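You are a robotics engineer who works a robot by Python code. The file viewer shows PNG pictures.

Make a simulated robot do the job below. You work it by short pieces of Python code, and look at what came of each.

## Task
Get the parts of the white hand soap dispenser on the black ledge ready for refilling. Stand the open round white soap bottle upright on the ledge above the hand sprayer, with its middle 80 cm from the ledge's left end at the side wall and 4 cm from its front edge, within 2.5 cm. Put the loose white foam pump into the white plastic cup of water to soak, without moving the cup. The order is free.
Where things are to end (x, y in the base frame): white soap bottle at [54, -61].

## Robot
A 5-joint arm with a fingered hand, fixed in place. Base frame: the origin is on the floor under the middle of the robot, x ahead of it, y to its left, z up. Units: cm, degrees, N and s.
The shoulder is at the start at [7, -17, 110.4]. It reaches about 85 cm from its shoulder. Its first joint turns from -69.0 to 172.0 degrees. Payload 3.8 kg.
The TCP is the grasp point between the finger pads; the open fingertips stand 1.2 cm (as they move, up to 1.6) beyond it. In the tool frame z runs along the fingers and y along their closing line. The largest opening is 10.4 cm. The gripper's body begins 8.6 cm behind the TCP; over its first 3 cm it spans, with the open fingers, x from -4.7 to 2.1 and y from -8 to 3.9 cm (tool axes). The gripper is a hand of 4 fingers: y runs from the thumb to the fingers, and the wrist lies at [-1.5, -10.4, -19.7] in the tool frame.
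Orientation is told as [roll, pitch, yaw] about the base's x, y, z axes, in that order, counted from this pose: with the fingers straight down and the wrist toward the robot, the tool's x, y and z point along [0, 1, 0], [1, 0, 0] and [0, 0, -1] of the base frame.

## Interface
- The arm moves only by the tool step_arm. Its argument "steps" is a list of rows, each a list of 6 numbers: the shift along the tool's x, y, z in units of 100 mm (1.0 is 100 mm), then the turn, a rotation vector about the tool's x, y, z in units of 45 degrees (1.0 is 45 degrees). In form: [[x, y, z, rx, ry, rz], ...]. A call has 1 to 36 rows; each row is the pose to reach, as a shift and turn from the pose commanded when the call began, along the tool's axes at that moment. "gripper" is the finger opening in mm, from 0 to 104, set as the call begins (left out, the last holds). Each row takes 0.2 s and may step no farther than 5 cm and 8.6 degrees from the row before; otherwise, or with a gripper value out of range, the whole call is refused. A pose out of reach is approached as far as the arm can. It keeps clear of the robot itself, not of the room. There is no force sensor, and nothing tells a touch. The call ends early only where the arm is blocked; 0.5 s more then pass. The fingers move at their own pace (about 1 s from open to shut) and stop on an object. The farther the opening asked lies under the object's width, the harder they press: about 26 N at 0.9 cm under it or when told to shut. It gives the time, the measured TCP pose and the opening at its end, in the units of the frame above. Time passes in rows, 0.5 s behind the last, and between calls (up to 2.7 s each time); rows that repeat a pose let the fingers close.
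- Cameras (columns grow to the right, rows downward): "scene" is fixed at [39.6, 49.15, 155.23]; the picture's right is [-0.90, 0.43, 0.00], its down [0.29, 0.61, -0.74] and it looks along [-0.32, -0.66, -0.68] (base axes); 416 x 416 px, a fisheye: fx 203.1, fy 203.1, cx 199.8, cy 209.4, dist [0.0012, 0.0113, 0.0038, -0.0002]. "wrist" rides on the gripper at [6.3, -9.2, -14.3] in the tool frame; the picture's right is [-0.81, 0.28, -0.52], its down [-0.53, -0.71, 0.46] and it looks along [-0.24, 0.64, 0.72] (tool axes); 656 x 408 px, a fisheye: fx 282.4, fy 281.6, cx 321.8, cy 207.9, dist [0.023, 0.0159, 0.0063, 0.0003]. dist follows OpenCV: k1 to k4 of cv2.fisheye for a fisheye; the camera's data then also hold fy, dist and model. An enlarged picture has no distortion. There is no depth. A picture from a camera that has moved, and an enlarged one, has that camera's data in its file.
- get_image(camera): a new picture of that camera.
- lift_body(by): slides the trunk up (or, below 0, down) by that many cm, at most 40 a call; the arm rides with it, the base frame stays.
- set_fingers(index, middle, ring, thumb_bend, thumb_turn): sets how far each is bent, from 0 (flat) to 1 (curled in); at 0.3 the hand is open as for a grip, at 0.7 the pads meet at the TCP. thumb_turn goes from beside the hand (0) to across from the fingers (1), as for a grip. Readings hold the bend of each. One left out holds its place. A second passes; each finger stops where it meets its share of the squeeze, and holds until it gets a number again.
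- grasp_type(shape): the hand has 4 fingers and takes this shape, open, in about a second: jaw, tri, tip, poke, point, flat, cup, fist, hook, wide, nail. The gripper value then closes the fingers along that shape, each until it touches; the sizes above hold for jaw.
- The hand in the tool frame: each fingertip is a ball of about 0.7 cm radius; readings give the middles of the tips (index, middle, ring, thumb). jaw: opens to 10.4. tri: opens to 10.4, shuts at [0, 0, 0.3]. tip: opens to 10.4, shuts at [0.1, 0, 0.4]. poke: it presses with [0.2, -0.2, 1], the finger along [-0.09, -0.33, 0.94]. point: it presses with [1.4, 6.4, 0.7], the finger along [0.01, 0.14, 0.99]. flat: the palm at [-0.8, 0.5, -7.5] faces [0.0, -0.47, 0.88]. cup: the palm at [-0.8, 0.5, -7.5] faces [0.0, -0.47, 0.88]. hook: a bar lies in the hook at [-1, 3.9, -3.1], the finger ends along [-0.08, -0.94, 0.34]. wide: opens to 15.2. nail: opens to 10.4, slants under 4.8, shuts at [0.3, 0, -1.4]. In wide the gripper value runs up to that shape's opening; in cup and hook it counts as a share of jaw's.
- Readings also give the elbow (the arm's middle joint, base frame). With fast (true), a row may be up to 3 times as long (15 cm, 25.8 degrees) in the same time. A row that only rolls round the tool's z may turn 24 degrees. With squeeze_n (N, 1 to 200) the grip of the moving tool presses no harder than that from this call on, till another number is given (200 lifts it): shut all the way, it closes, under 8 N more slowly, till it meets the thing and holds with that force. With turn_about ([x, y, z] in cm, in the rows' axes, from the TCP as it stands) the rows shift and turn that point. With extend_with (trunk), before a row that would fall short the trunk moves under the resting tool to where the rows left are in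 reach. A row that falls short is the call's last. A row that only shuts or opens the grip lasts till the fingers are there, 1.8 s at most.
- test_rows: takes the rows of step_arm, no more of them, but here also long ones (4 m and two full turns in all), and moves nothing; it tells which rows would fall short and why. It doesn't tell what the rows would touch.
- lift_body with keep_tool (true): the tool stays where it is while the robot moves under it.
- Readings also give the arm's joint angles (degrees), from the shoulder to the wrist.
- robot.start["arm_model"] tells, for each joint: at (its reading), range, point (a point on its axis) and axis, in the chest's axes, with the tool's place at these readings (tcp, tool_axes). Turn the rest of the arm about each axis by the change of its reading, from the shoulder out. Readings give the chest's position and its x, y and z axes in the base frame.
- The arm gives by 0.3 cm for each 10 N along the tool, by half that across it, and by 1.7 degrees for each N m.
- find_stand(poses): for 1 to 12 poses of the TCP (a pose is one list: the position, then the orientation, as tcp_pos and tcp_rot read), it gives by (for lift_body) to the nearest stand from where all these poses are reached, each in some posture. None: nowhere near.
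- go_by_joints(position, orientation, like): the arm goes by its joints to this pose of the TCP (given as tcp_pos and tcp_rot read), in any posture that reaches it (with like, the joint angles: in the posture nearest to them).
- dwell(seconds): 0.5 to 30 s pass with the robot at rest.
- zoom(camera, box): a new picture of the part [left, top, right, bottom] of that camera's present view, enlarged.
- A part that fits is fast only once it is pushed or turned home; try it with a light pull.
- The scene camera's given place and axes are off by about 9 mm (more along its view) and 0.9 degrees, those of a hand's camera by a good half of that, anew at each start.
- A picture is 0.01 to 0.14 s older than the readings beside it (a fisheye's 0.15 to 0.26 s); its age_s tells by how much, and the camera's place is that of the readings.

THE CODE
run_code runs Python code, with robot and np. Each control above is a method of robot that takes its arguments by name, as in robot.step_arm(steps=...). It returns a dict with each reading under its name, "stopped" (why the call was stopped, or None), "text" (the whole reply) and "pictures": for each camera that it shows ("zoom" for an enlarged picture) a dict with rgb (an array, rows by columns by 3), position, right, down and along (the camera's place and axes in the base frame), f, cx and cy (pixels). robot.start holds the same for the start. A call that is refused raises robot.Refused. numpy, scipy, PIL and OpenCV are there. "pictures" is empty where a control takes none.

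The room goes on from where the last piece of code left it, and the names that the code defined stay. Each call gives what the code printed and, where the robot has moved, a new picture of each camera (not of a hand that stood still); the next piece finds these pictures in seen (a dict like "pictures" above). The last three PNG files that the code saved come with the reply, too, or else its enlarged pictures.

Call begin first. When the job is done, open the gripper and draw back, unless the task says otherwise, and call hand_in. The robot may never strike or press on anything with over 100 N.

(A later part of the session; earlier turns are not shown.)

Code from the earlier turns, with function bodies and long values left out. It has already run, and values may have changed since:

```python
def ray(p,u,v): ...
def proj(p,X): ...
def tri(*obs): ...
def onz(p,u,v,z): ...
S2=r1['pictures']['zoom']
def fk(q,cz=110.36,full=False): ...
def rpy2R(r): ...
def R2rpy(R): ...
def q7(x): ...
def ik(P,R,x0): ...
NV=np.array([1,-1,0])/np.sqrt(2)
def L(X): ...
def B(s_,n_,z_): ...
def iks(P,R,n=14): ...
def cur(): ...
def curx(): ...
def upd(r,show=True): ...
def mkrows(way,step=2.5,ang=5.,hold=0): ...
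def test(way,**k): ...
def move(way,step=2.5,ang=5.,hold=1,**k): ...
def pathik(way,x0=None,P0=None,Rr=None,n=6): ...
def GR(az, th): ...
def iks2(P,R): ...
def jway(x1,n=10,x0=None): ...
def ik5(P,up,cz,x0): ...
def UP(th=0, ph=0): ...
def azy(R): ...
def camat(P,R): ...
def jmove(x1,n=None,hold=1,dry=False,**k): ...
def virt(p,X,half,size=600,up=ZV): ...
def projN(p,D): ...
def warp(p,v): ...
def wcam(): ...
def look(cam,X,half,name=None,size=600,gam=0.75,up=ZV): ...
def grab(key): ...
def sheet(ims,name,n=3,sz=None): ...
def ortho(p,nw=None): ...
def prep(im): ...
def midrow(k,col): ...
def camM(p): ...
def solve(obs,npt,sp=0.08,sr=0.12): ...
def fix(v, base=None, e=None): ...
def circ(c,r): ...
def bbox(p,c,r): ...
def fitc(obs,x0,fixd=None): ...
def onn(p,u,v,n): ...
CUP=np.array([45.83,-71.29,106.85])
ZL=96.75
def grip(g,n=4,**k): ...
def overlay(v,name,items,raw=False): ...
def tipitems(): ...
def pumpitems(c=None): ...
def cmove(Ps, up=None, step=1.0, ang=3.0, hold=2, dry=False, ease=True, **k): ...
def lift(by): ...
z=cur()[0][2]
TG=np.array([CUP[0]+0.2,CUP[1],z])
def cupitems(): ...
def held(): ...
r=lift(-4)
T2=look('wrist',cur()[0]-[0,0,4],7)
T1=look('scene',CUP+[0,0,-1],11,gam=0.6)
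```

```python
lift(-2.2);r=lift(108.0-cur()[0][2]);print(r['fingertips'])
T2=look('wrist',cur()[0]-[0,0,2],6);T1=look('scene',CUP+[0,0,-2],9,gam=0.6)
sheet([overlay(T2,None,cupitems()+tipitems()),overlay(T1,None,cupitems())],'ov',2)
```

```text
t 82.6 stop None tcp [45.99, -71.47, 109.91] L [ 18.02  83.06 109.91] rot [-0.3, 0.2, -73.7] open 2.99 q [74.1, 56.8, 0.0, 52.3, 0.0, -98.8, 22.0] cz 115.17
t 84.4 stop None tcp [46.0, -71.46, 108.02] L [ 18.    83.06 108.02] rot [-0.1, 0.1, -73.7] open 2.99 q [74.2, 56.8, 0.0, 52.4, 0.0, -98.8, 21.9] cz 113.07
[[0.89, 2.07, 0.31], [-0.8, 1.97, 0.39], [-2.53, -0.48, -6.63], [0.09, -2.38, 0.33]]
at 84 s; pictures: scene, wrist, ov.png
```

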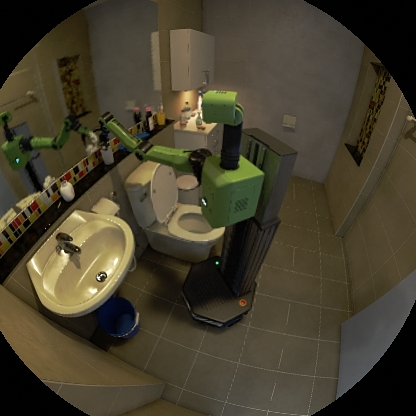

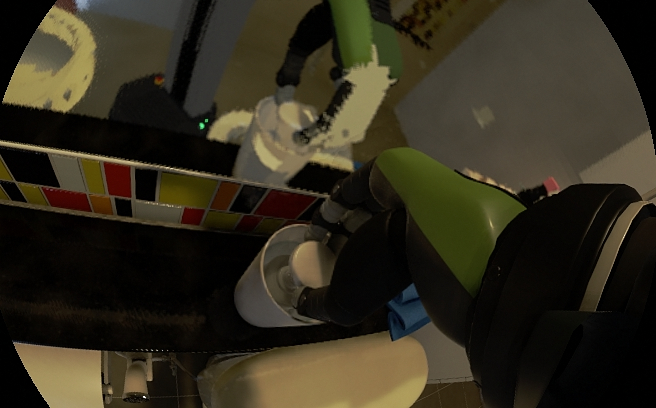

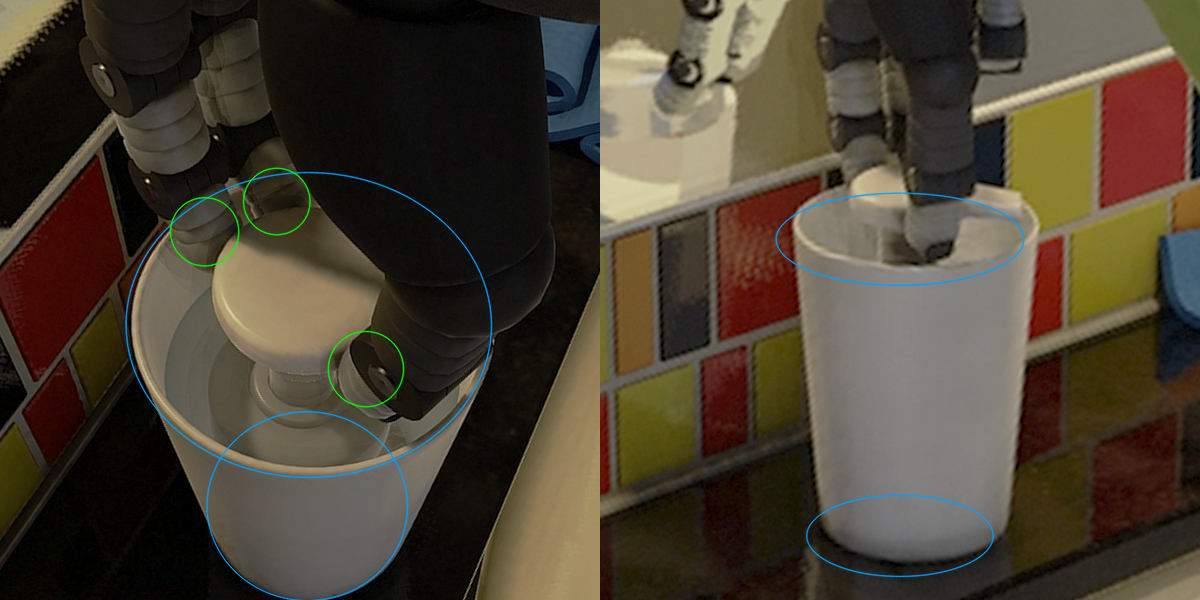

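```python
grip(37,n=5);r=upd(robot.dwell(seconds=1.5));print(r['fingertips'])
T2=look('wrist',cur()[0]-[0,0,2],6);T1=look('scene',CUP+[0,0,-2],9,gam=0.6)
sheet([overlay(T2,None,cupitems()+tipitems()),overlay(T1,None,cupitems())],'ov',2)
```

```text
t 86.1 stop None tcp [46.0, -71.46, 108.01] L [ 18.    83.06 108.01] rot [-0.1, 0.1, -73.7] open 3.58 q [74.2, 56.8, 0.0, 52.4, 0.0, -98.8, 21.9] cz 113.07
   [0.56, 0.56, 0.95, 0.56, 1.0] [[0.78, 2.54, 0.39], [-0.74, 2.66, 0.37], [-2.55, -0.7, -5.57], [0.07, -2.62, 0.3]]
t 87.8 stop None tcp [46.0, -71.46, 108.01] L [ 18.    83.06 108.01] rot [-0.1, 0.1, -73.7] open 3.58 q [74.2, 56.8, 0.0, 52.4, 0.0, -98.8, 21.9] cz 113.07
[[0.78, 2.54, 0.39], [-0.74, 2.66, 0.37], [-2.55, -0.7, -5.57], [0.07, -2.62, 0.3]]
at 88 s; pictures: scene, wrist, ov.png
```

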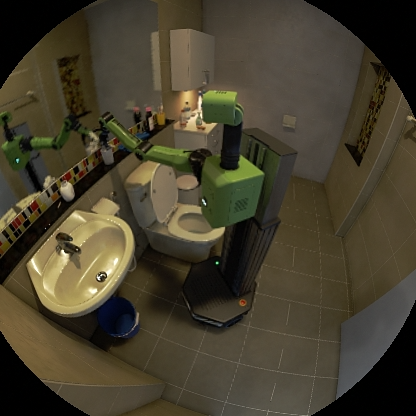

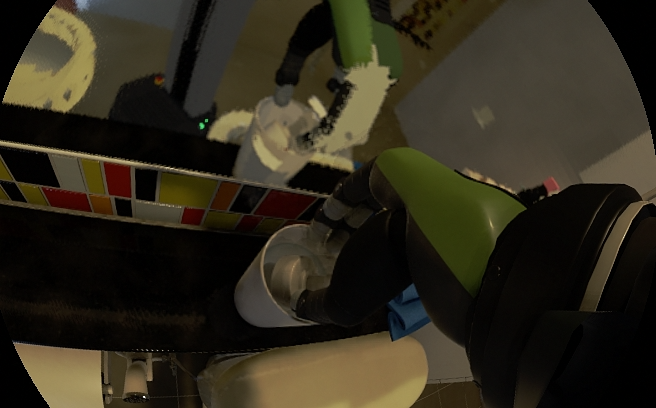

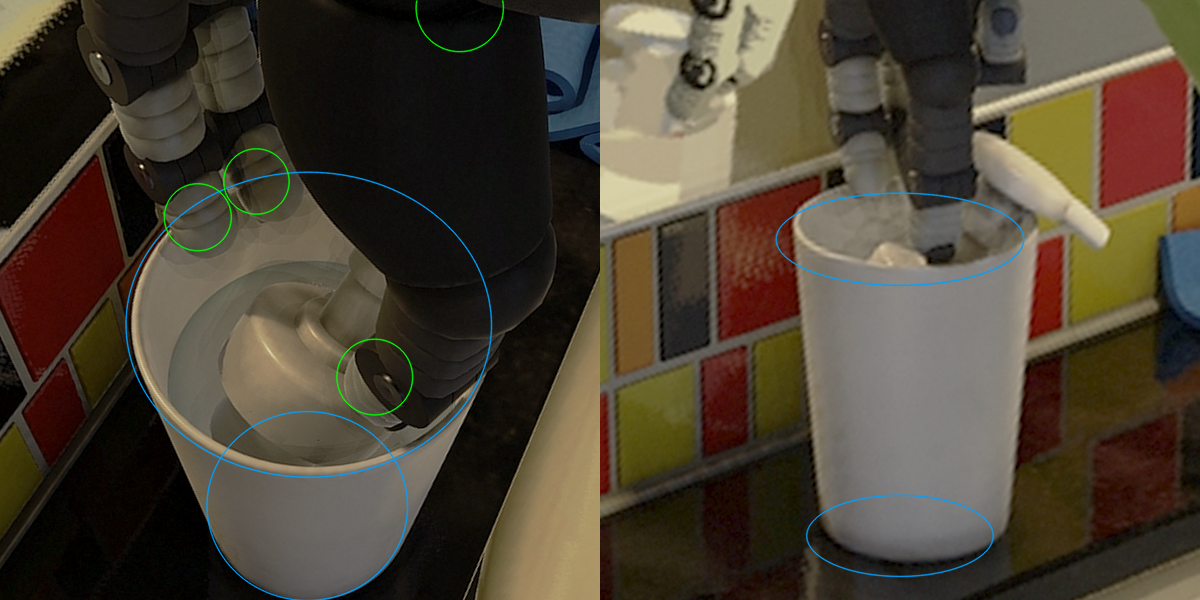

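```python
lift(2.5);lift(6);r=upd(robot.dwell(seconds=3))
T2=look('wrist',CUP+[0,0,-2],8);T1=look('scene',CUP+[0,0,-2],9,gam=0.6)
sheet([overlay(T2,None,cupitems()),overlay(T1,None,cupitems())],'ov',2)
```

```text
t 89.8 stop None tcp [45.93, -71.42, 110.64] L [ 18.02  82.98 110.64] rot [0.0, 0.0, -73.6] open 3.58 q [74.5, 56.8, 0.0, 52.5, 0.0, -98.9, 21.8] cz 115.19
t 91.9 stop None tcp [46.03, -71.5, 116.51] L [ 18.01  83.11 116.51] rot [-0.1, 0.1, -73.6] open 3.58 q [74.3, 56.8, 0.0, 52.4, 0.0, -98.8, 21.9] cz 121.49
t 94.9 stop None tcp [46.03, -71.5, 116.5] L [ 18.01  83.11 116.5 ] rot [-0.1, 0.2, -73.6] open 3.58 q [74.3, 56.8, 0.0, 52.4, 0.0, -98.8, 21.9] cz 121.49
at 95 s; pictures: scene, wrist, ov.png
```

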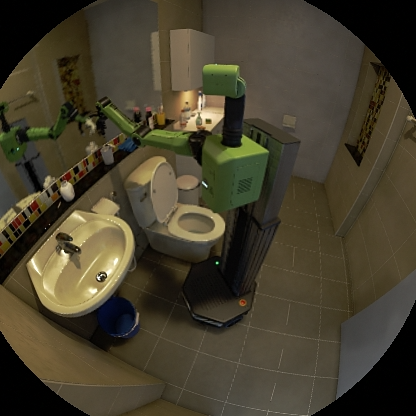

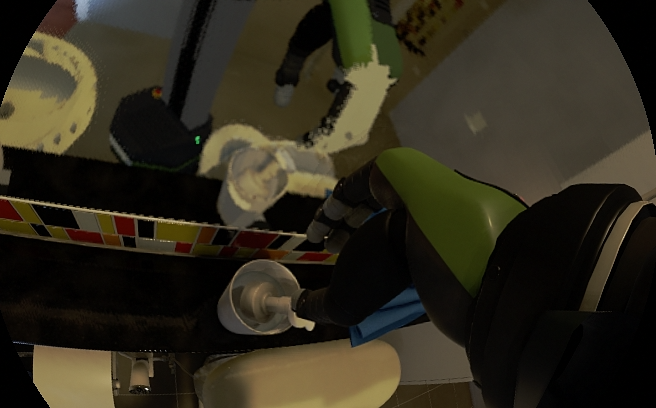

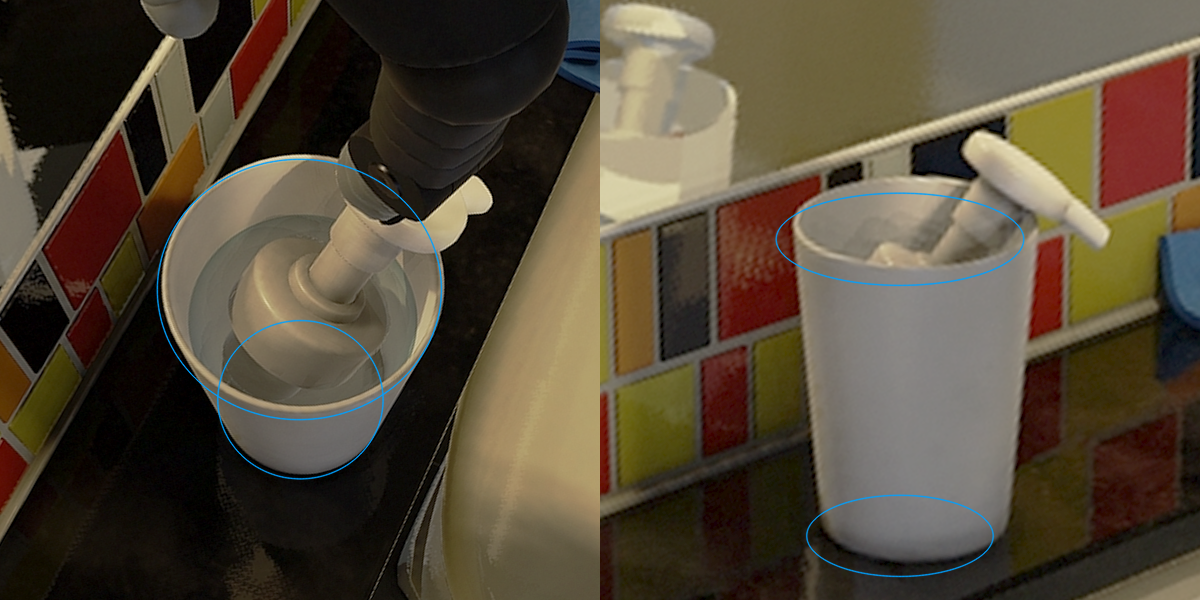

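```python
CUPREF=T1
BOT=np.array([70.81,-44.59,106.74]);GOAL=B(5.0,81.75,106.74);print(GOAL)
for dz in (-2,1,3,5,7,9,12):
    for nm,P in(('bottle',BOT),('mid',(BOT+GOAL)/2),('goal',GOAL)):
        x,e=ik5(P,UP(0,0),P[2]+dz,[80,40,60,-100,0]);R=fk(q7(x),x[5])[1];print(dz,nm,x.round(1),round(e,2),round(azy(R),1))
cmove([[70.81,-44.59,116.5]],UP(0,0),step=1.5,dry=True)
```

```text
[ 54.27 -61.34 106.74]
-2 bottle [104.8  24.7  14.5 -80.6  -9.9 104.7] 0.68 -16.1
-2 mid [ 91.3  34.1  44.5 -98.5  -1.2 104.7] 0.0 -33.2
-2 goal [  87.3   44.7   52.2 -103.3    3.2  104.7] 0.0 -47.3
1 bottle [ 97.7  24.6  23.1 -83.2  -5.3 107.7] 0.0 -20.2
1 mid [ 84.4  34.6  51.  -99.6   5.3 107.7] 0.0 -38.6
1 goal [  80.2   45.4   57.4 -104.1   11.6  107.7] 0.0 -54.3
3 bottle [ 91.3  24.6  32.1 -86.2  -0.9 109.7] 0.0 -23.9
3 mid [ 80.5  34.8  54.2 -99.7   9.  109.7] 0.0 -41.7
3 goal [  76.1   45.7   59.9 -104.3   16.7  109.7] 0.0 -58.3
5 bottle [ 86.8  24.7  37.2 -87.3   2.3 111.7] 0.0 -26.5
5 mid [ 76.9  35.   56.8 -99.6  12.5 111.7] 0.0 -44.4
5 goal [  72.2   46.    61.9 -104.3   21.4  111.7] 0.0 -61.9
7 bottle [ 82.9  24.7  40.9 -87.6   4.9 113.7] 0.0 -28.5
7 mid [ 73.5  35.1  58.8 -99.2  15.8 113.7] 0.0 -46.8
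7 goal [  68.7   46.1   63.3 -104.    25.8  113.7] 0.0 -65.2
9 bottle [ 79.5  24.8  43.6 -87.3   7.3 115.7] 0.0 -30.3
9 mid [ 70.3  35.2  60.4 -98.6  18.9 115.7] 0.0 -48.9
9 goal [  65.5   46.2   64.3 -103.7   29.9  115.7] 0.0 -68.1
12 bottle [ 75.   24.8  46.6 -86.4  10.4 118.7] 0.0 -32.4
12 mid [ 65.9  35.3  62.1 -97.4  23.1 118.7] 0.0 -51.7
12 goal [  61.    46.1   65.3 -102.7   35.5  118.7] 0.0 -72.0
plan n 32 ik err 0.0 end [ 86.1  24.7  38.8 -88.3   2.7 121.5] az -26.8
NOT MOVED every row is in reach
fingertips at the last pose, as now bent (base frame): [[73.3, -44.9, 116.1], [72.7, -46.4, 116.1], [69.0, -46.4, 122.1], [68.5, -43.2, 116.2]]
at 95 s; pictures: scene, wrist
```

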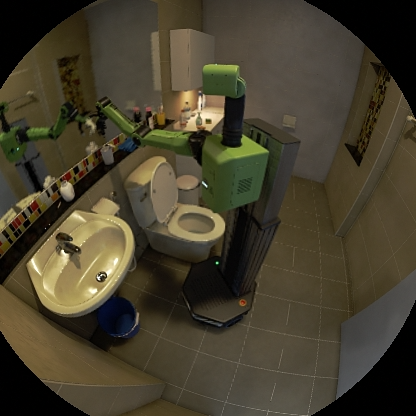

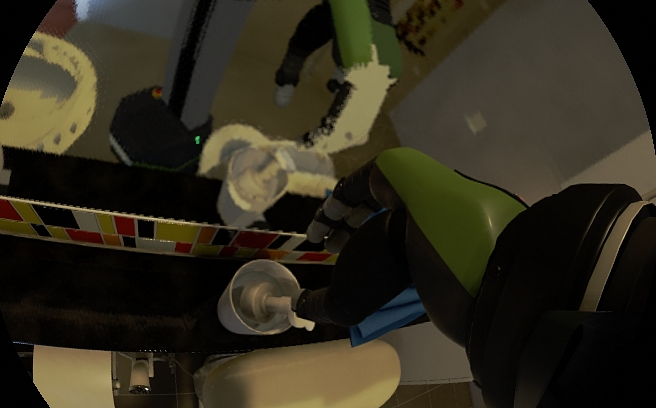

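```python
r=cmove([[70.81,-44.59,116.5]],UP(0,0),step=1.5)
if r and not r['stopped']:
    grip(58);lift(-4.5)
def botitems(c=None):
    c=BOT if c is None else c
    return [('circ',c,1.8,(255,0,0)),('circ',c-[0,0,1.5],1.8,(255,0,0))]
T2=look('wrist',BOT+[0,0,1],7);T1=look('scene',BOT+[0,0,0],10,gam=0.6)
sheet([overlay(T2,None,botitems()+tipitems()),overlay(T1,None,botitems()+tipitems())],'ov',2)
```

```text
plan n 32 ik err 0.0 end [ 86.1  24.7  38.8 -88.3   2.7 121.5] az -26.8
t 102.1 stop None tcp [70.76, -44.34, 116.41] L [-18.68  81.39 116.41] rot [0.0, 0.0, -26.8] open 3.58 q [85.8, 24.6, 0.0, 39.3, 0.0, -88.4, 2.8] cz 121.49
   err [-0.05  0.25 -0.09]
t 103.5 stop None tcp [70.75, -44.34, 116.4] L [-18.67  81.38 116.4 ] rot [0.0, 0.0, -26.8] open 5.64 q [85.8, 24.6, 0.0, 39.3, 0.0, -88.4, 2.8] cz 121.49
   [0.47, 0.48, 0.95, 0.48, 1.0] [[0.83, 3.57, 0.32], [-0.8, 3.58, 0.4], [-2.55, -0.7, -5.57], [-0.01, -3.68, 0.35]]
t 105.5 stop None tcp [70.8, -44.48, 111.89] L [-18.61  81.52 111.89] rot [-0.1, 0.0, -26.9] open 5.65 q [85.5, 24.6, 0.0, 39.5, 0.0, -88.5, 2.9] cz 117.18
at 106 s; pictures: scene, wrist, ov.png
```

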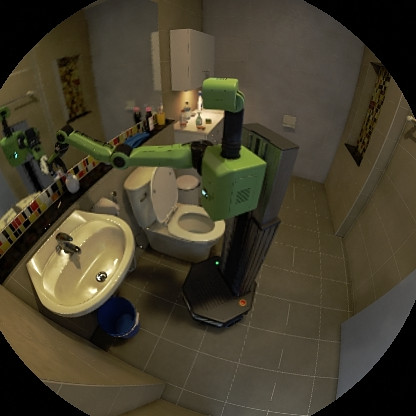

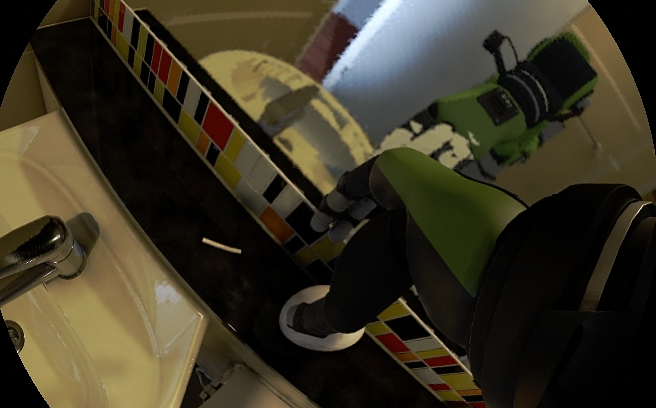

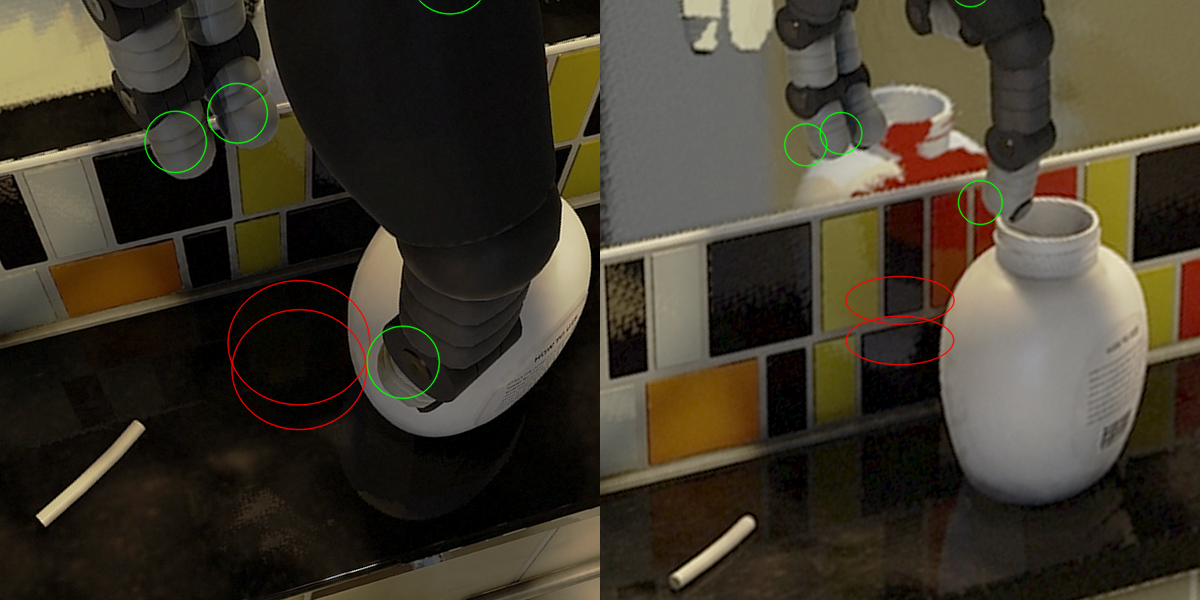

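```python
lift(4)
S_a=look('scene',B(-13,81.6,103),9,gam=0.7)
r=cmove([B(-5,80.5,116)],UP(0,0),step=1.5);upd(robot.dwell(seconds=1))
N1=look('wrist',B(-13,81.6,103),8)
S_b=look('scene',B(-13,81.6,103),9,gam=0.7)
T1=look('scene',CUP+[0,0,-2],9,gam=0.6)
sheet([N1['rgb'],S_b['rgb'],S_a['rgb'],overlay(T1,None,cupitems())],'ov',2)
```

```text
t 107.4 stop None tcp [70.7, -44.34, 115.88] L [-18.64  81.35 115.88] rot [-0.1, 0.0, -26.8] open 5.65 q [85.7, 24.6, 0.0, 39.4, 0.0, -88.5, 2.9] cz 121.06
plan n 17 ik err 0.0 end [  73.8   36.8   63.1 -104.1   16.2  121.1] az -48.7
t 111.3 stop None tcp [60.5, -53.54, 116.25] L [ -4.92  80.64 116.25] rot [-0.2, -0.3, -48.6] open 5.65 q [73.6, 36.9, 0.0, 63.5, 0.0, -104.0, 15.9] cz 121.06
   err [ 0.04 -0.15  0.25]
t 112.3 stop None tcp [60.49, -53.55, 116.26] L [ -4.91  80.64 116.26] rot [-0.2, -0.3, -48.6] open 5.65 q [73.6, 36.9, 0.0, 63.5, 0.0, -104.0, 15.9] cz 121.06
at 112 s; pictures: scene, wrist, ov.png
```

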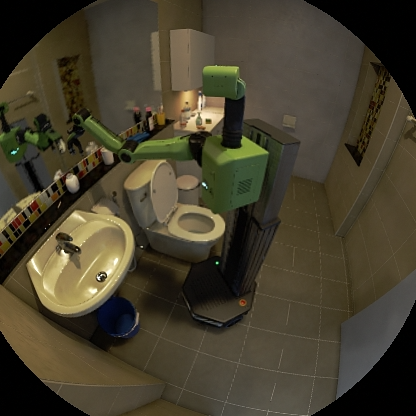

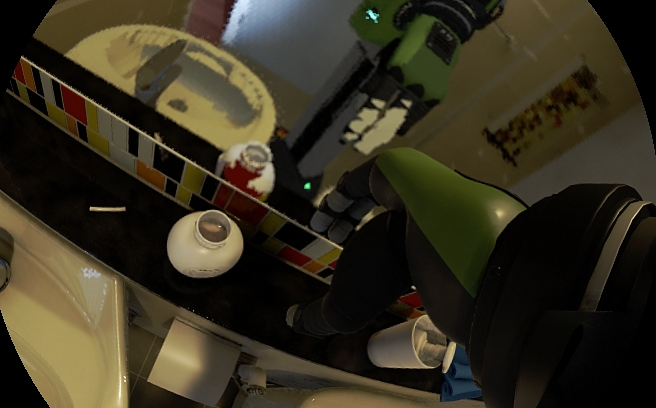

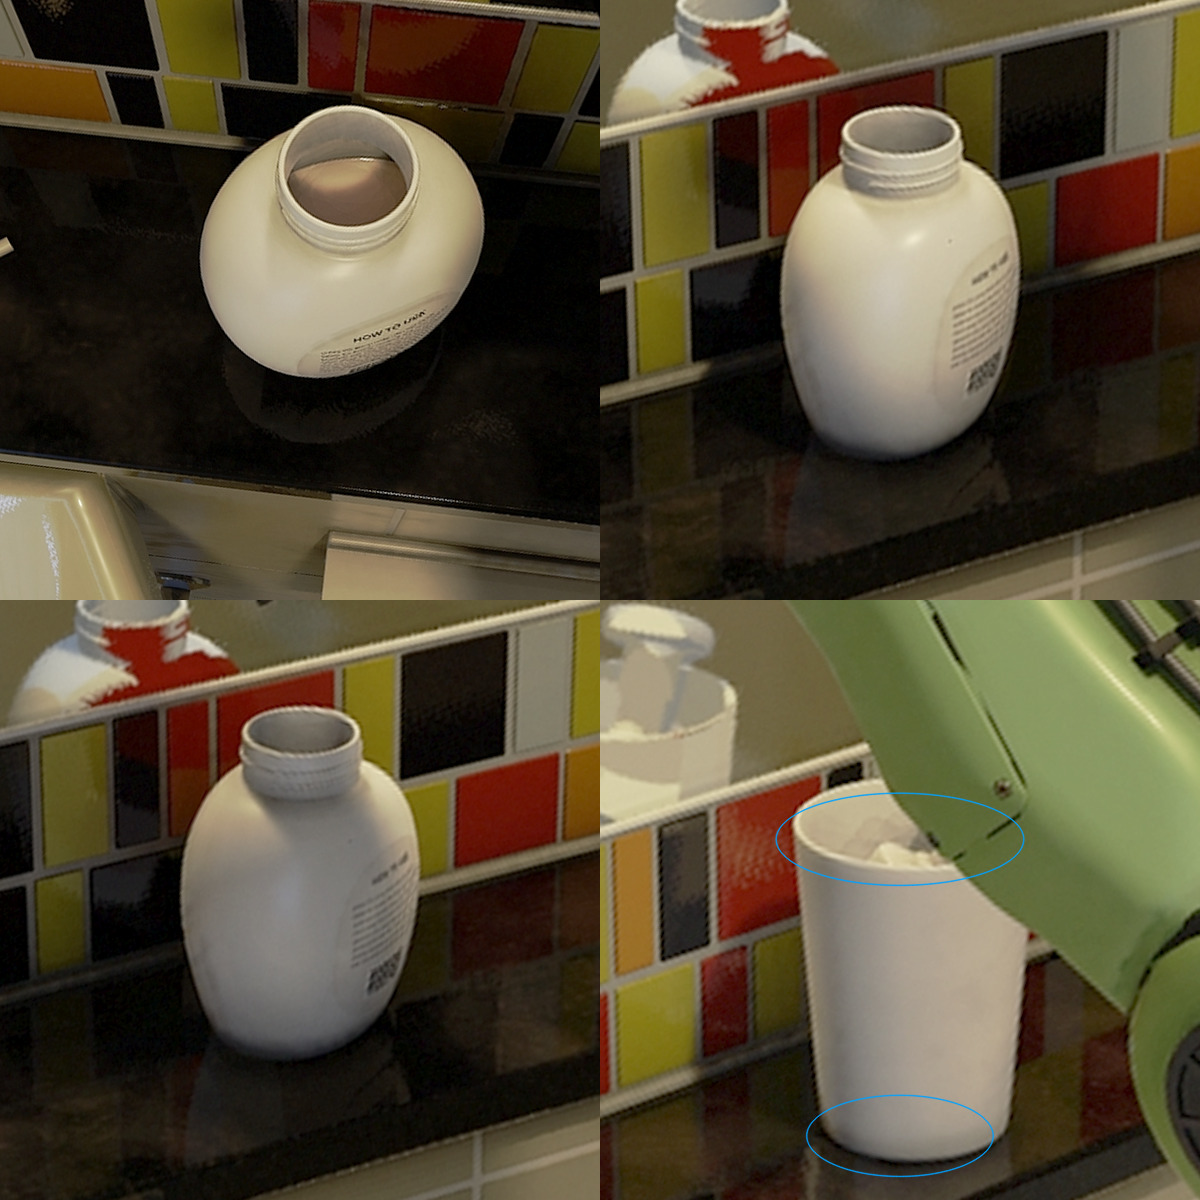

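```python
b2=fitc([(fix(N1),[278,420,105,233])],[68,-50,106.74,1.8],{2:106.74})
b3=fitc([(fix(N1),[278,420,105,233])],[68,-50,106.74,1.8],{3:1.8})
print('scene',onz(S_b,302,130,106.74),'old by scene',onz(S2,119,257,106.74))
BOT=np.r_[b2[:2],106.74]
cmove([np.r_[BOT[:2],116.2]],UP(0,0),dry=True)
```

```text
c [ 68.13 -50.94 106.74] L [-12.16  84.2  106.74] r 1.8 res [-0.  0.  0. -0.]
c [ 68.13 -50.93 106.75] L [-12.16  84.19 106.75] r 1.8 res [-0.  0.  0. -0.]
scene [ 67.9  -52.41 106.74] old by scene [ 70.39 -45.56 106.74]
plan n 20 ik err 0.0 end [ 87.8  30.3  34.8 -86.    1.8 121.1] az -31.7
NOT MOVED every row is in reach
fingertips at the last pose, as now bent (base frame): [[71.7, -52.1, 115.6], [70.8, -53.4, 115.6], [66.3, -52.7, 121.6], [65.0, -48.9, 115.7]]
at 112 s; pictures: scene, wrist
```

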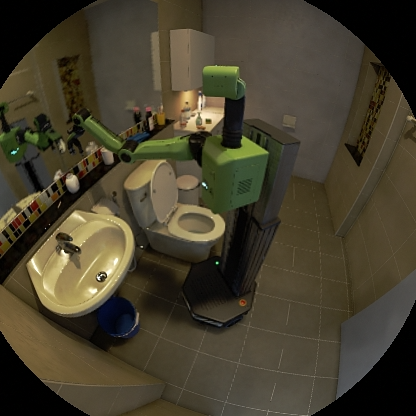

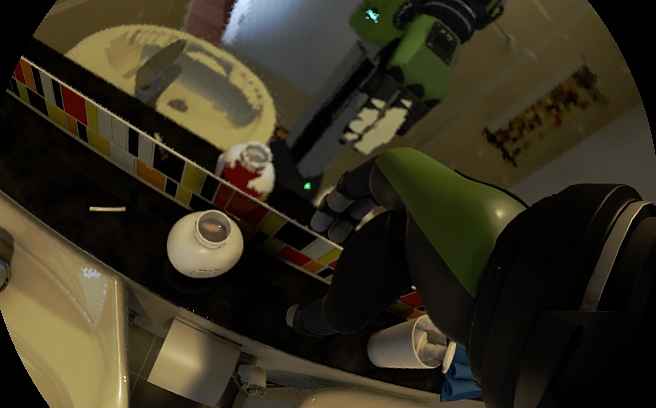

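```python
M1=look('wrist',B(-12.16,96,104),8)
M2=look('scene',B(-12.16,96,104),9,gam=0.7)
def mi(n): return [('circ',B(-12.16,2*n-84.2,106.74),1.8,c) for n,c in((n,(255,0,0)),)]
sheet([overlay(M1,None,mi(90)+[('circ',B(-12.16,2*91-84.2,106.74),1.8,(0,0,255))]),overlay(M2,None,mi(90))],'ov',2)
```

```text
at 112 s; pictures: ov.png
```

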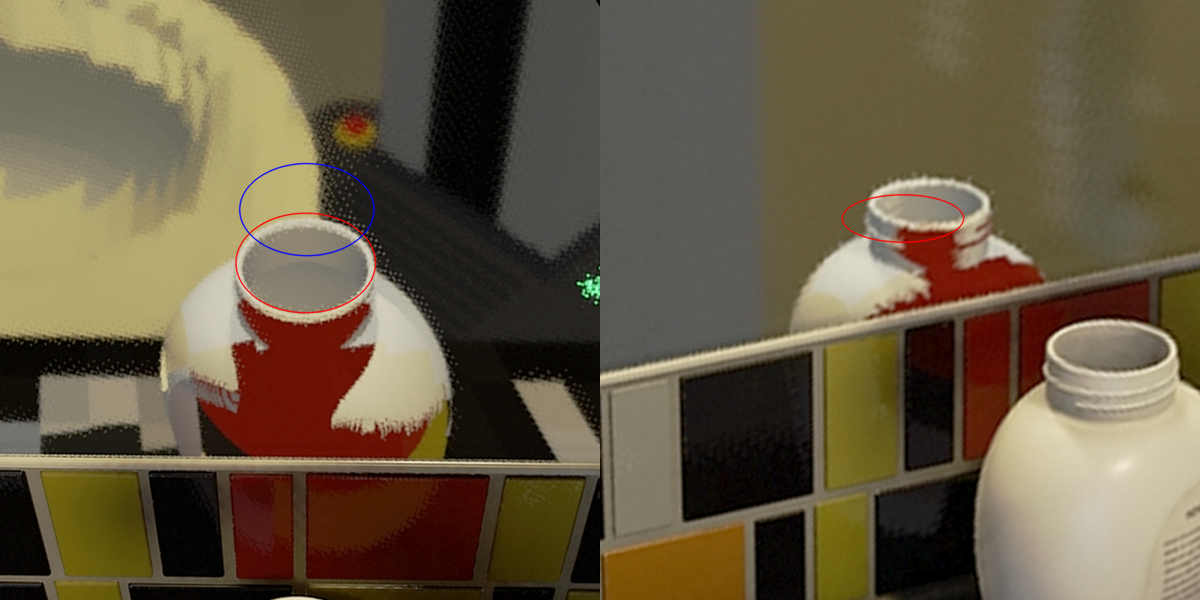

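```python
grip(48)
r=cmove([np.r_[BOT[:2],116.2]-0.1*NV,np.r_[BOT[:2],114.2]-0.1*NV],UP(0,5),step=1.2)
upd(robot.dwell(seconds=0.6))
lift(-3.5)
T2=look('wrist',BOT+[0,0,1],7);T1=look('scene',BOT+[0,0,2],10,gam=0.6)
sheet([overlay(T2,None,botitems()+tipitems()),overlay(T1,None,botitems()+tipitems())],'ov',2)
```

```text
t 113.5 stop None tcp [60.49, -53.54, 116.26] L [ -4.91  80.63 116.26] rot [-0.2, -0.3, -48.6] open 4.83 q [73.6, 36.9, 0.0, 63.5, 0.0, -104.0, 15.9] cz 121.06
   [0.51, 0.51, 0.95, 0.51, 1.0] [[0.86, 3.06, 0.35], [-0.93, 3.08, 0.38], [-2.56, -0.73, -5.52], [0.03, -3.14, 0.34]]
plan n 12 ik err 0.0 end [ 76.7  30.8  51.1 -88.   10.2 121.1] az -37.7
t 116.4 stop None tcp [68.12, -50.76, 114.14] L [-12.28  84.06 114.14] rot [0.1, -4.7, -37.6] open 4.77 q [76.9, 30.7, 0.0, 50.7, 0.0, -88.1, 10.1] cz 121.06
   err [ 0.06  0.11 -0.06]
t 117.0 stop None tcp [68.11, -50.75, 114.17] L [-12.28  84.05 114.17] rot [0.1, -4.7, -37.6] open 4.78 q [76.9, 30.7, 0.0, 50.7, 0.0, -88.1, 10.1] cz 121.06
t 118.8 stop None tcp [68.11, -50.68, 110.59] L [-12.32  84.   110.59] rot [0.1, -4.7, -37.8] open 4.74 q [76.7, 30.7, 0.0, 51.0, 0.0, -88.2, 10.2] cz 117.68
at 119 s; pictures: scene, wrist, ov.png
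```

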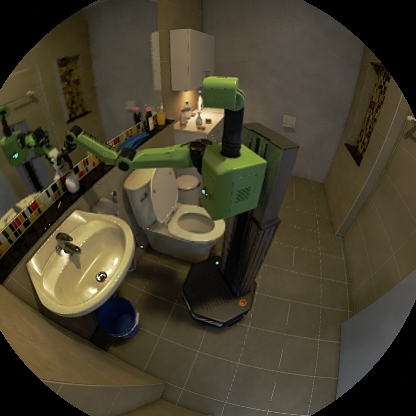

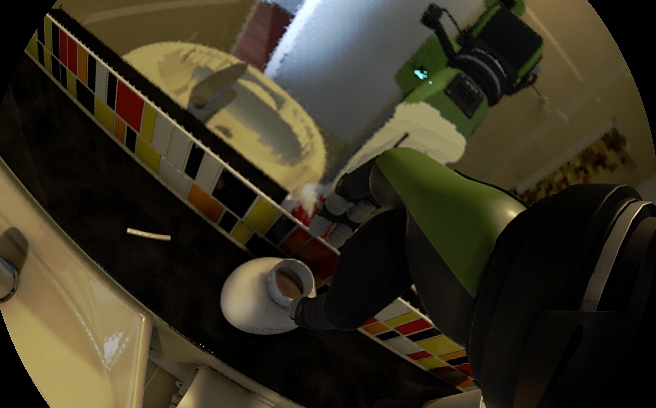

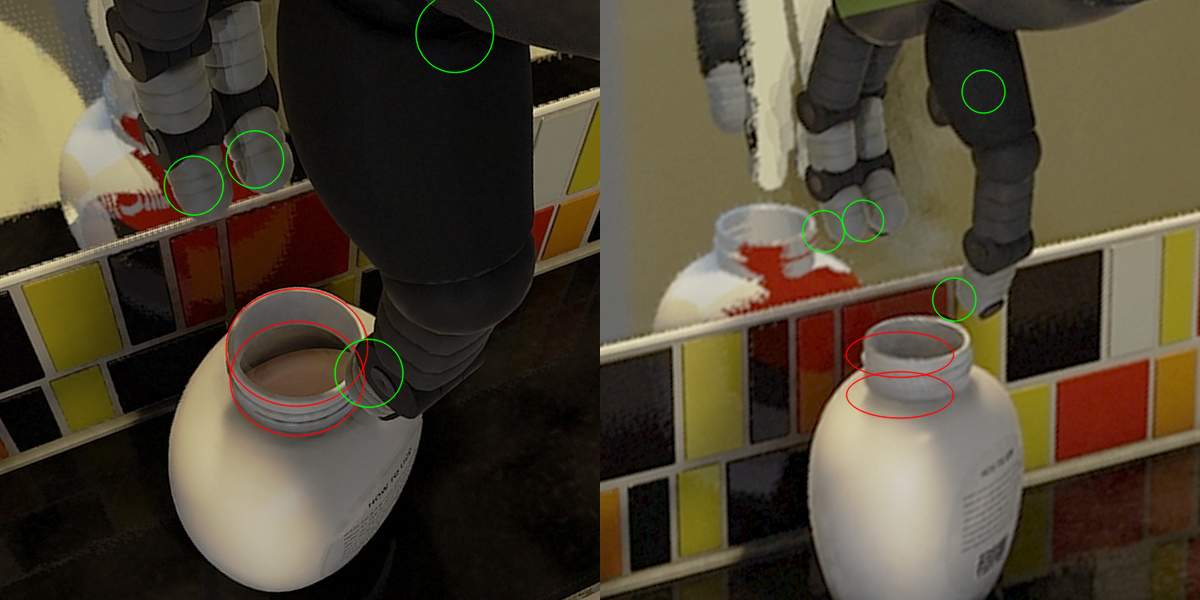

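```python
P=cur()[0]
r=cmove([[68.17,-50.88,P[2]-0.5]],UP(0,5),step=0.3)
lift(-2.0);lift(106.45-cur()[0][2])
T2=look('wrist',BOT+[0,0,-0.5],5);T1=look('scene',BOT+[0,0,1],8,gam=0.6)
sheet([overlay(T2,None,botitems()+tipitems()),T1['rgb']],'ov',2)
```

```text
plan n 3 ik err 0.0 end [ 76.   30.8  51.2 -87.6  10.7 117.7] az -38.1
t 120.0 stop None tcp [68.19, -50.82, 110.17] L [-12.28  84.15 110.17] rot [0.0, -5.2, -38.2] open 4.7 q [75.4, 30.8, 0.0, 52.1, 0.0, -87.6, 11.1] cz 117.68
   err [0.02 0.06 0.08]
t 121.7 stop None tcp [68.06, -50.71, 108.05] L [-12.27  83.98 108.05] rot [0.0, -5.3, -38.1] open 4.78 q [75.2, 30.7, 0.0, 52.1, 0.0, -87.5, 11.1] cz 115.9
t 123.2 stop None tcp [68.08, -50.87, 106.5] L [-12.17  84.11 106.5 ] rot [0.0, -5.3, -38.4] open 4.77 q [75.4, 30.8, 0.0, 52.0, 0.0, -87.5, 11.2] cz 114.01
at 123 s; pictures: scene, wrist, ov.png
```

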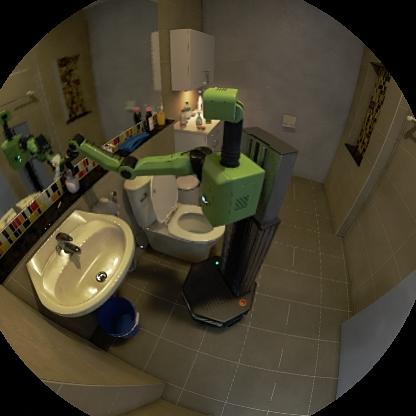

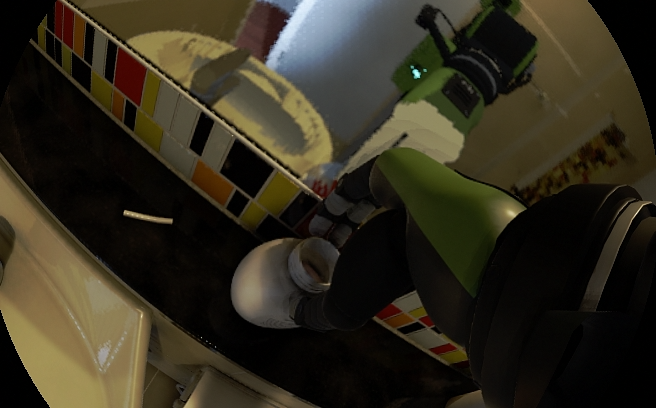

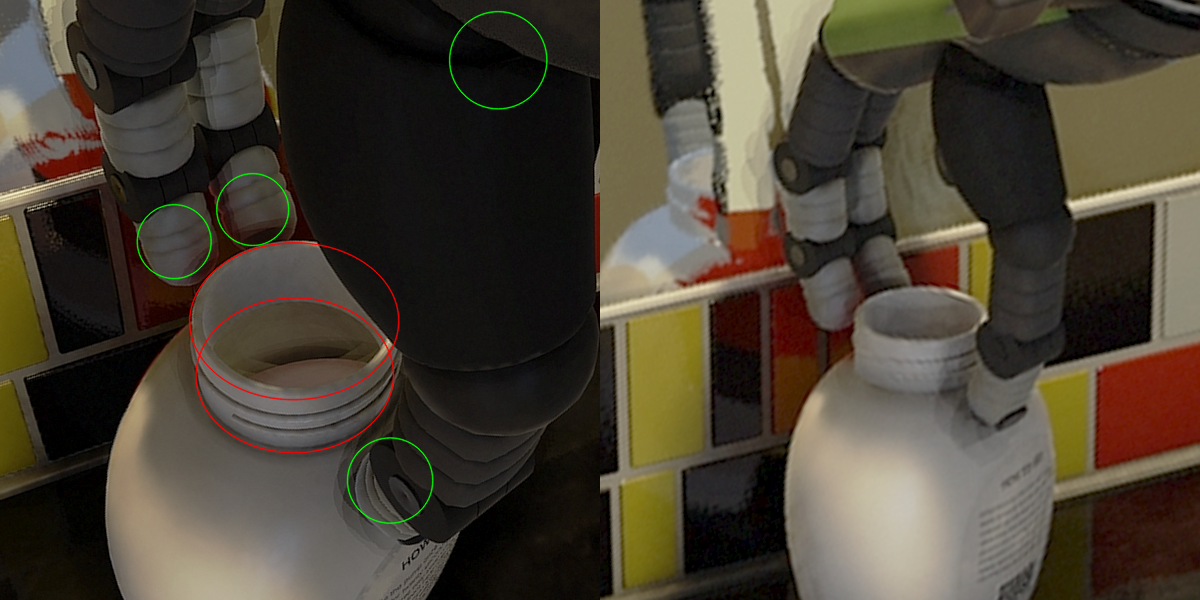

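```python
grip(0,n=7,squeeze_n=7);grip(0,n=4,squeeze_n=14)
G0=look('scene',BOT+[0,0,-3],9,gam=0.6);G0w=look('wrist',cur()[0]+[0,0,-2],6);PG=cur()[0].copy()
r=lift(1.5);print(r['fingertips'])
G1=look('scene',BOT+[0,0,-3],9,gam=0.6);G1w=look('wrist',cur()[0]+[0,0,-2],6)
sheet([G0w['rgb'],G0['rgb'],G1w['rgb'],G1['rgb']],'ov',2)
```

```text
t 125.6 stop None tcp [68.2, -50.84, 106.48] L [-12.28  84.17 106.48] rot [0.0, -5.2, -38.3] open 2.78 q [75.7, 30.7, 0.0, 51.5, 0.0, -87.5, 11.0] cz 114.0
   [0.59, 0.59, 1.0, 0.58, 1.0] [[0.84, 1.89, 0.44], [-0.78, 2.11, 0.34], [-2.52, -0.47, -6.47], [-0.01, -2.36, 0.36]]
t 126.5 stop None tcp [68.21, -50.86, 106.49] L [-12.27  84.2  106.49] rot [0.1, -5.2, -38.3] open 2.68 q [75.7, 30.7, 0.0, 51.5, 0.0, -87.5, 11.0] cz 114.0
   [0.6, 0.6, 1.0, 0.58, 1.0] [[0.84, 1.89, 0.44], [-0.89, 1.98, 0.37], [-2.53, -0.3, -6.6], [-0.01, -2.36, 0.36]]
t 128.2 stop None tcp [68.11, -50.84, 107.86] L [-12.21  84.11 107.86] rot [0.3, -5.2, -38.1] open 2.6 q [76.3, 30.8, 0.0, 51.4, 0.0, -87.8, 10.8] cz 115.12
[[0.84, 1.89, 0.44], [-0.89, 1.98, 0.37], [-2.53, -0.3, -6.6], [-0.01, -2.36, 0.36]]
at 128 s; pictures: scene, wrist, ov.png
```

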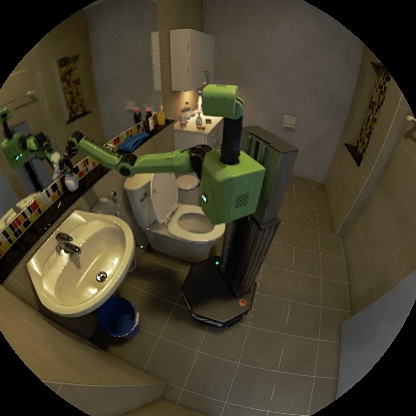

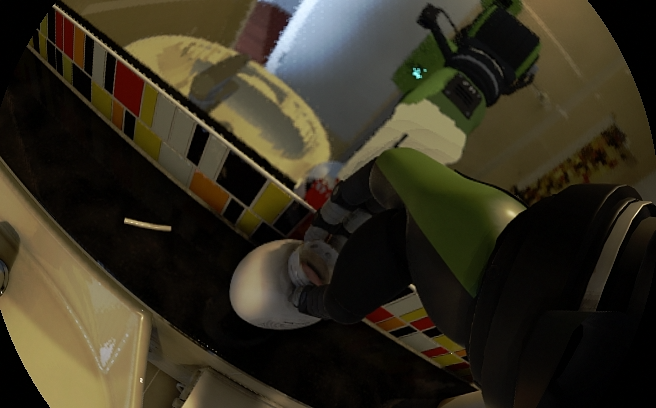

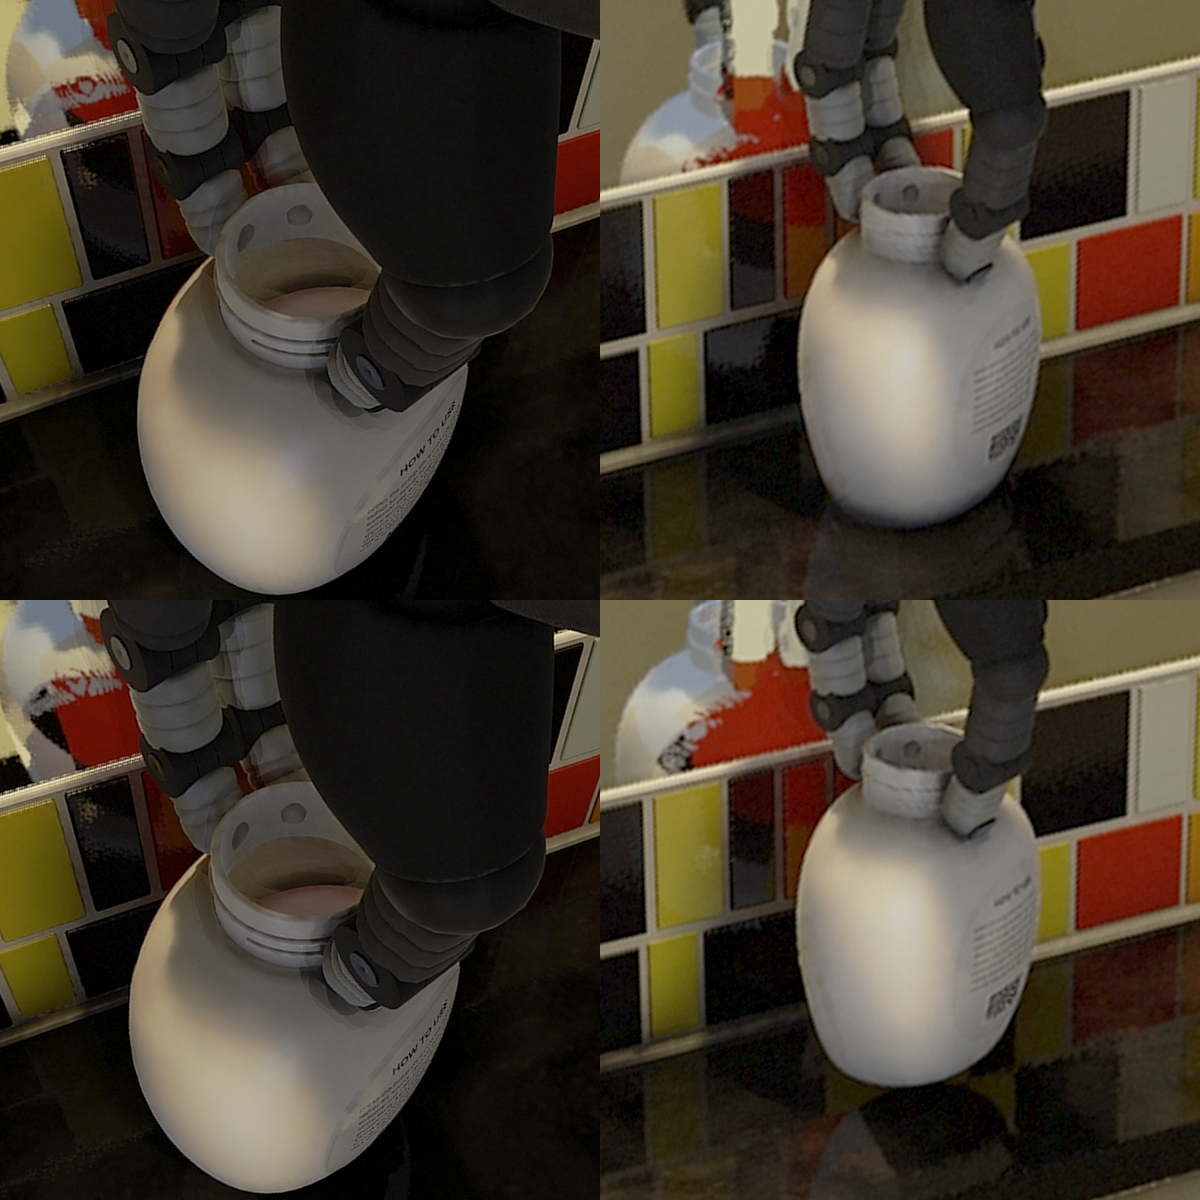

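```python
lift(1.5)
z=cur()[0][2]
r=cmove([B(-7,82.2,z),B(5.0,81.75,z)],None,step=0.8,ang=2.)
r=upd(robot.dwell(seconds=1.0));print(r['fingertips'])
G1=look('scene',GOAL+[0,0,-4],11,gam=0.6);G1w=look('wrist',cur()[0]+[0,0,-5],9)
sheet([overlay(G1w,None,[('line',[B(-10,78.2,ZL),B(20,78.2,ZL)],0,(0,255,0))]),G1['rgb']],'ov',2)
```

```text
t 130.0 stop None tcp [68.18, -50.93, 109.32] L [-12.2   84.22 109.32] rot [0.2, -5.2, -38.1] open 2.66 q [76.0, 30.7, 0.0, 51.4, 0.0, -87.6, 10.9] cz 116.8
plan n 33 ik err 0.0 end [  62.9   47.    70.9 -103.5   30.   116.8] az -66.8
t 137.0 stop None tcp [54.37, -61.23, 109.41] L [  4.85  81.74 109.41] rot [0.1, -5.0, -66.5] open 2.64 q [63.3, 47.0, 0.0, 70.4, 0.0, -103.4, 29.5] cz 116.8
   err [0.1  0.11 0.09]
t 138.0 stop None tcp [54.37, -61.22, 109.4] L [  4.84  81.73 109.4 ] rot [0.1, -5.0, -66.4] open 2.64 q [63.3, 47.0, 0.0, 70.4, 0.0, -103.4, 29.5] cz 116.8
[[0.84, 1.89, 0.44], [-0.89, 1.98, 0.37], [-2.53, -0.3, -6.6], [-0.01, -2.36, 0.36]]
at 138 s; pictures: scene, wrist, ov.png
```

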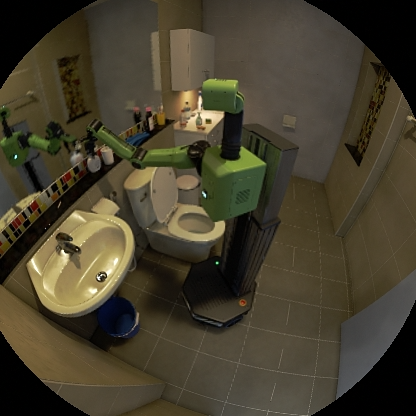

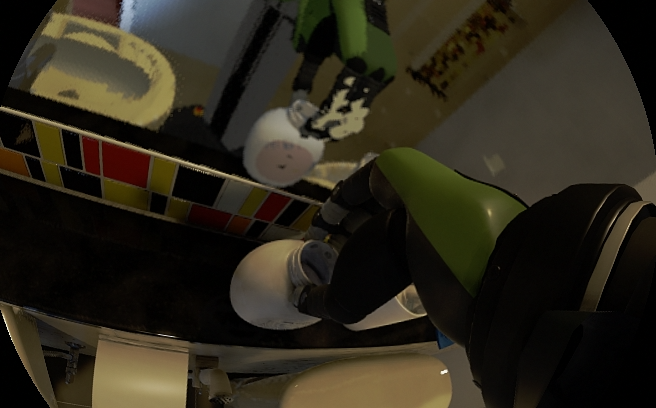

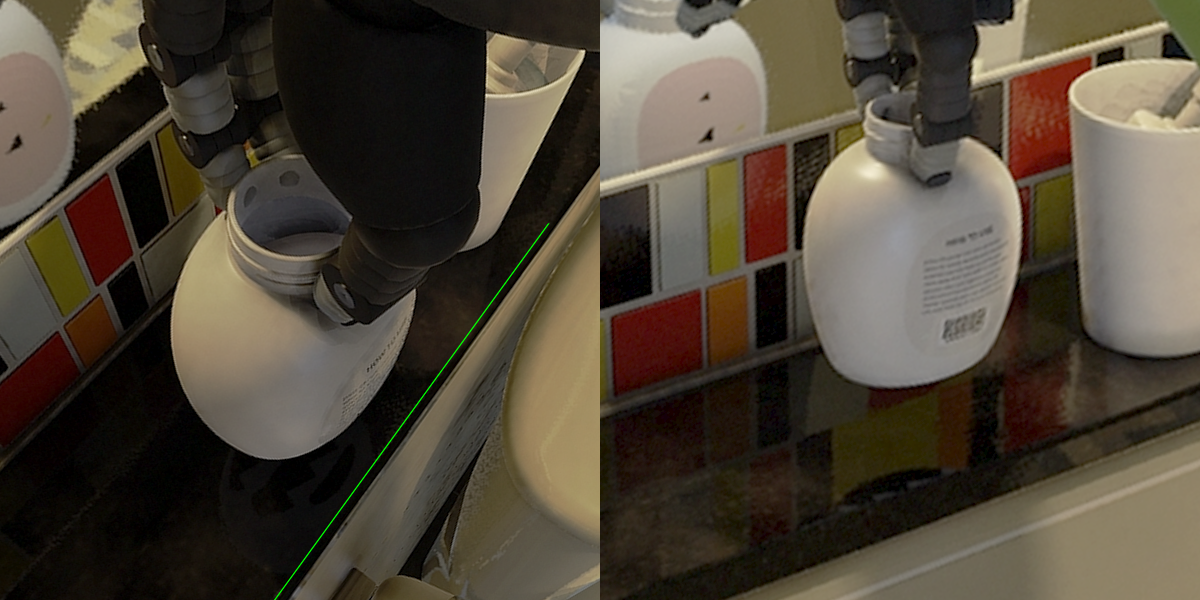

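```python
lift(-1.9)
r=lift(106.45-cur()[0][2]);print(r['fingertips'])
G1=look('scene',GOAL+[0,0,-5],9,gam=0.5);G1w=look('wrist',cur()[0]+[0,0,-5],8,gam=0.6)
sheet([G1w['rgb'],G1['rgb']],'ov',2)
```

```text
t 139.8 stop None tcp [54.32, -61.32, 107.59] L [  4.95  81.77 107.59] rot [0.1, -5.0, -66.4] open 2.65 q [63.3, 47.0, 0.0, 70.5, 0.0, -103.4, 29.5] cz 114.88
t 141.5 stop None tcp [54.22, -61.28, 106.45] L [  4.99  81.67 106.45] rot [-0.2, -5.0, -66.6] open 2.71 q [62.9, 47.0, 0.0, 70.6, 0.0, -103.4, 29.7] cz 113.92
[[0.8, 1.98, 0.42], [-0.76, 1.99, 0.41], [-2.53, -0.3, -6.6], [0.02, -2.32, 0.3]]
at 141 s; pictures: scene, wrist, ov.png
```

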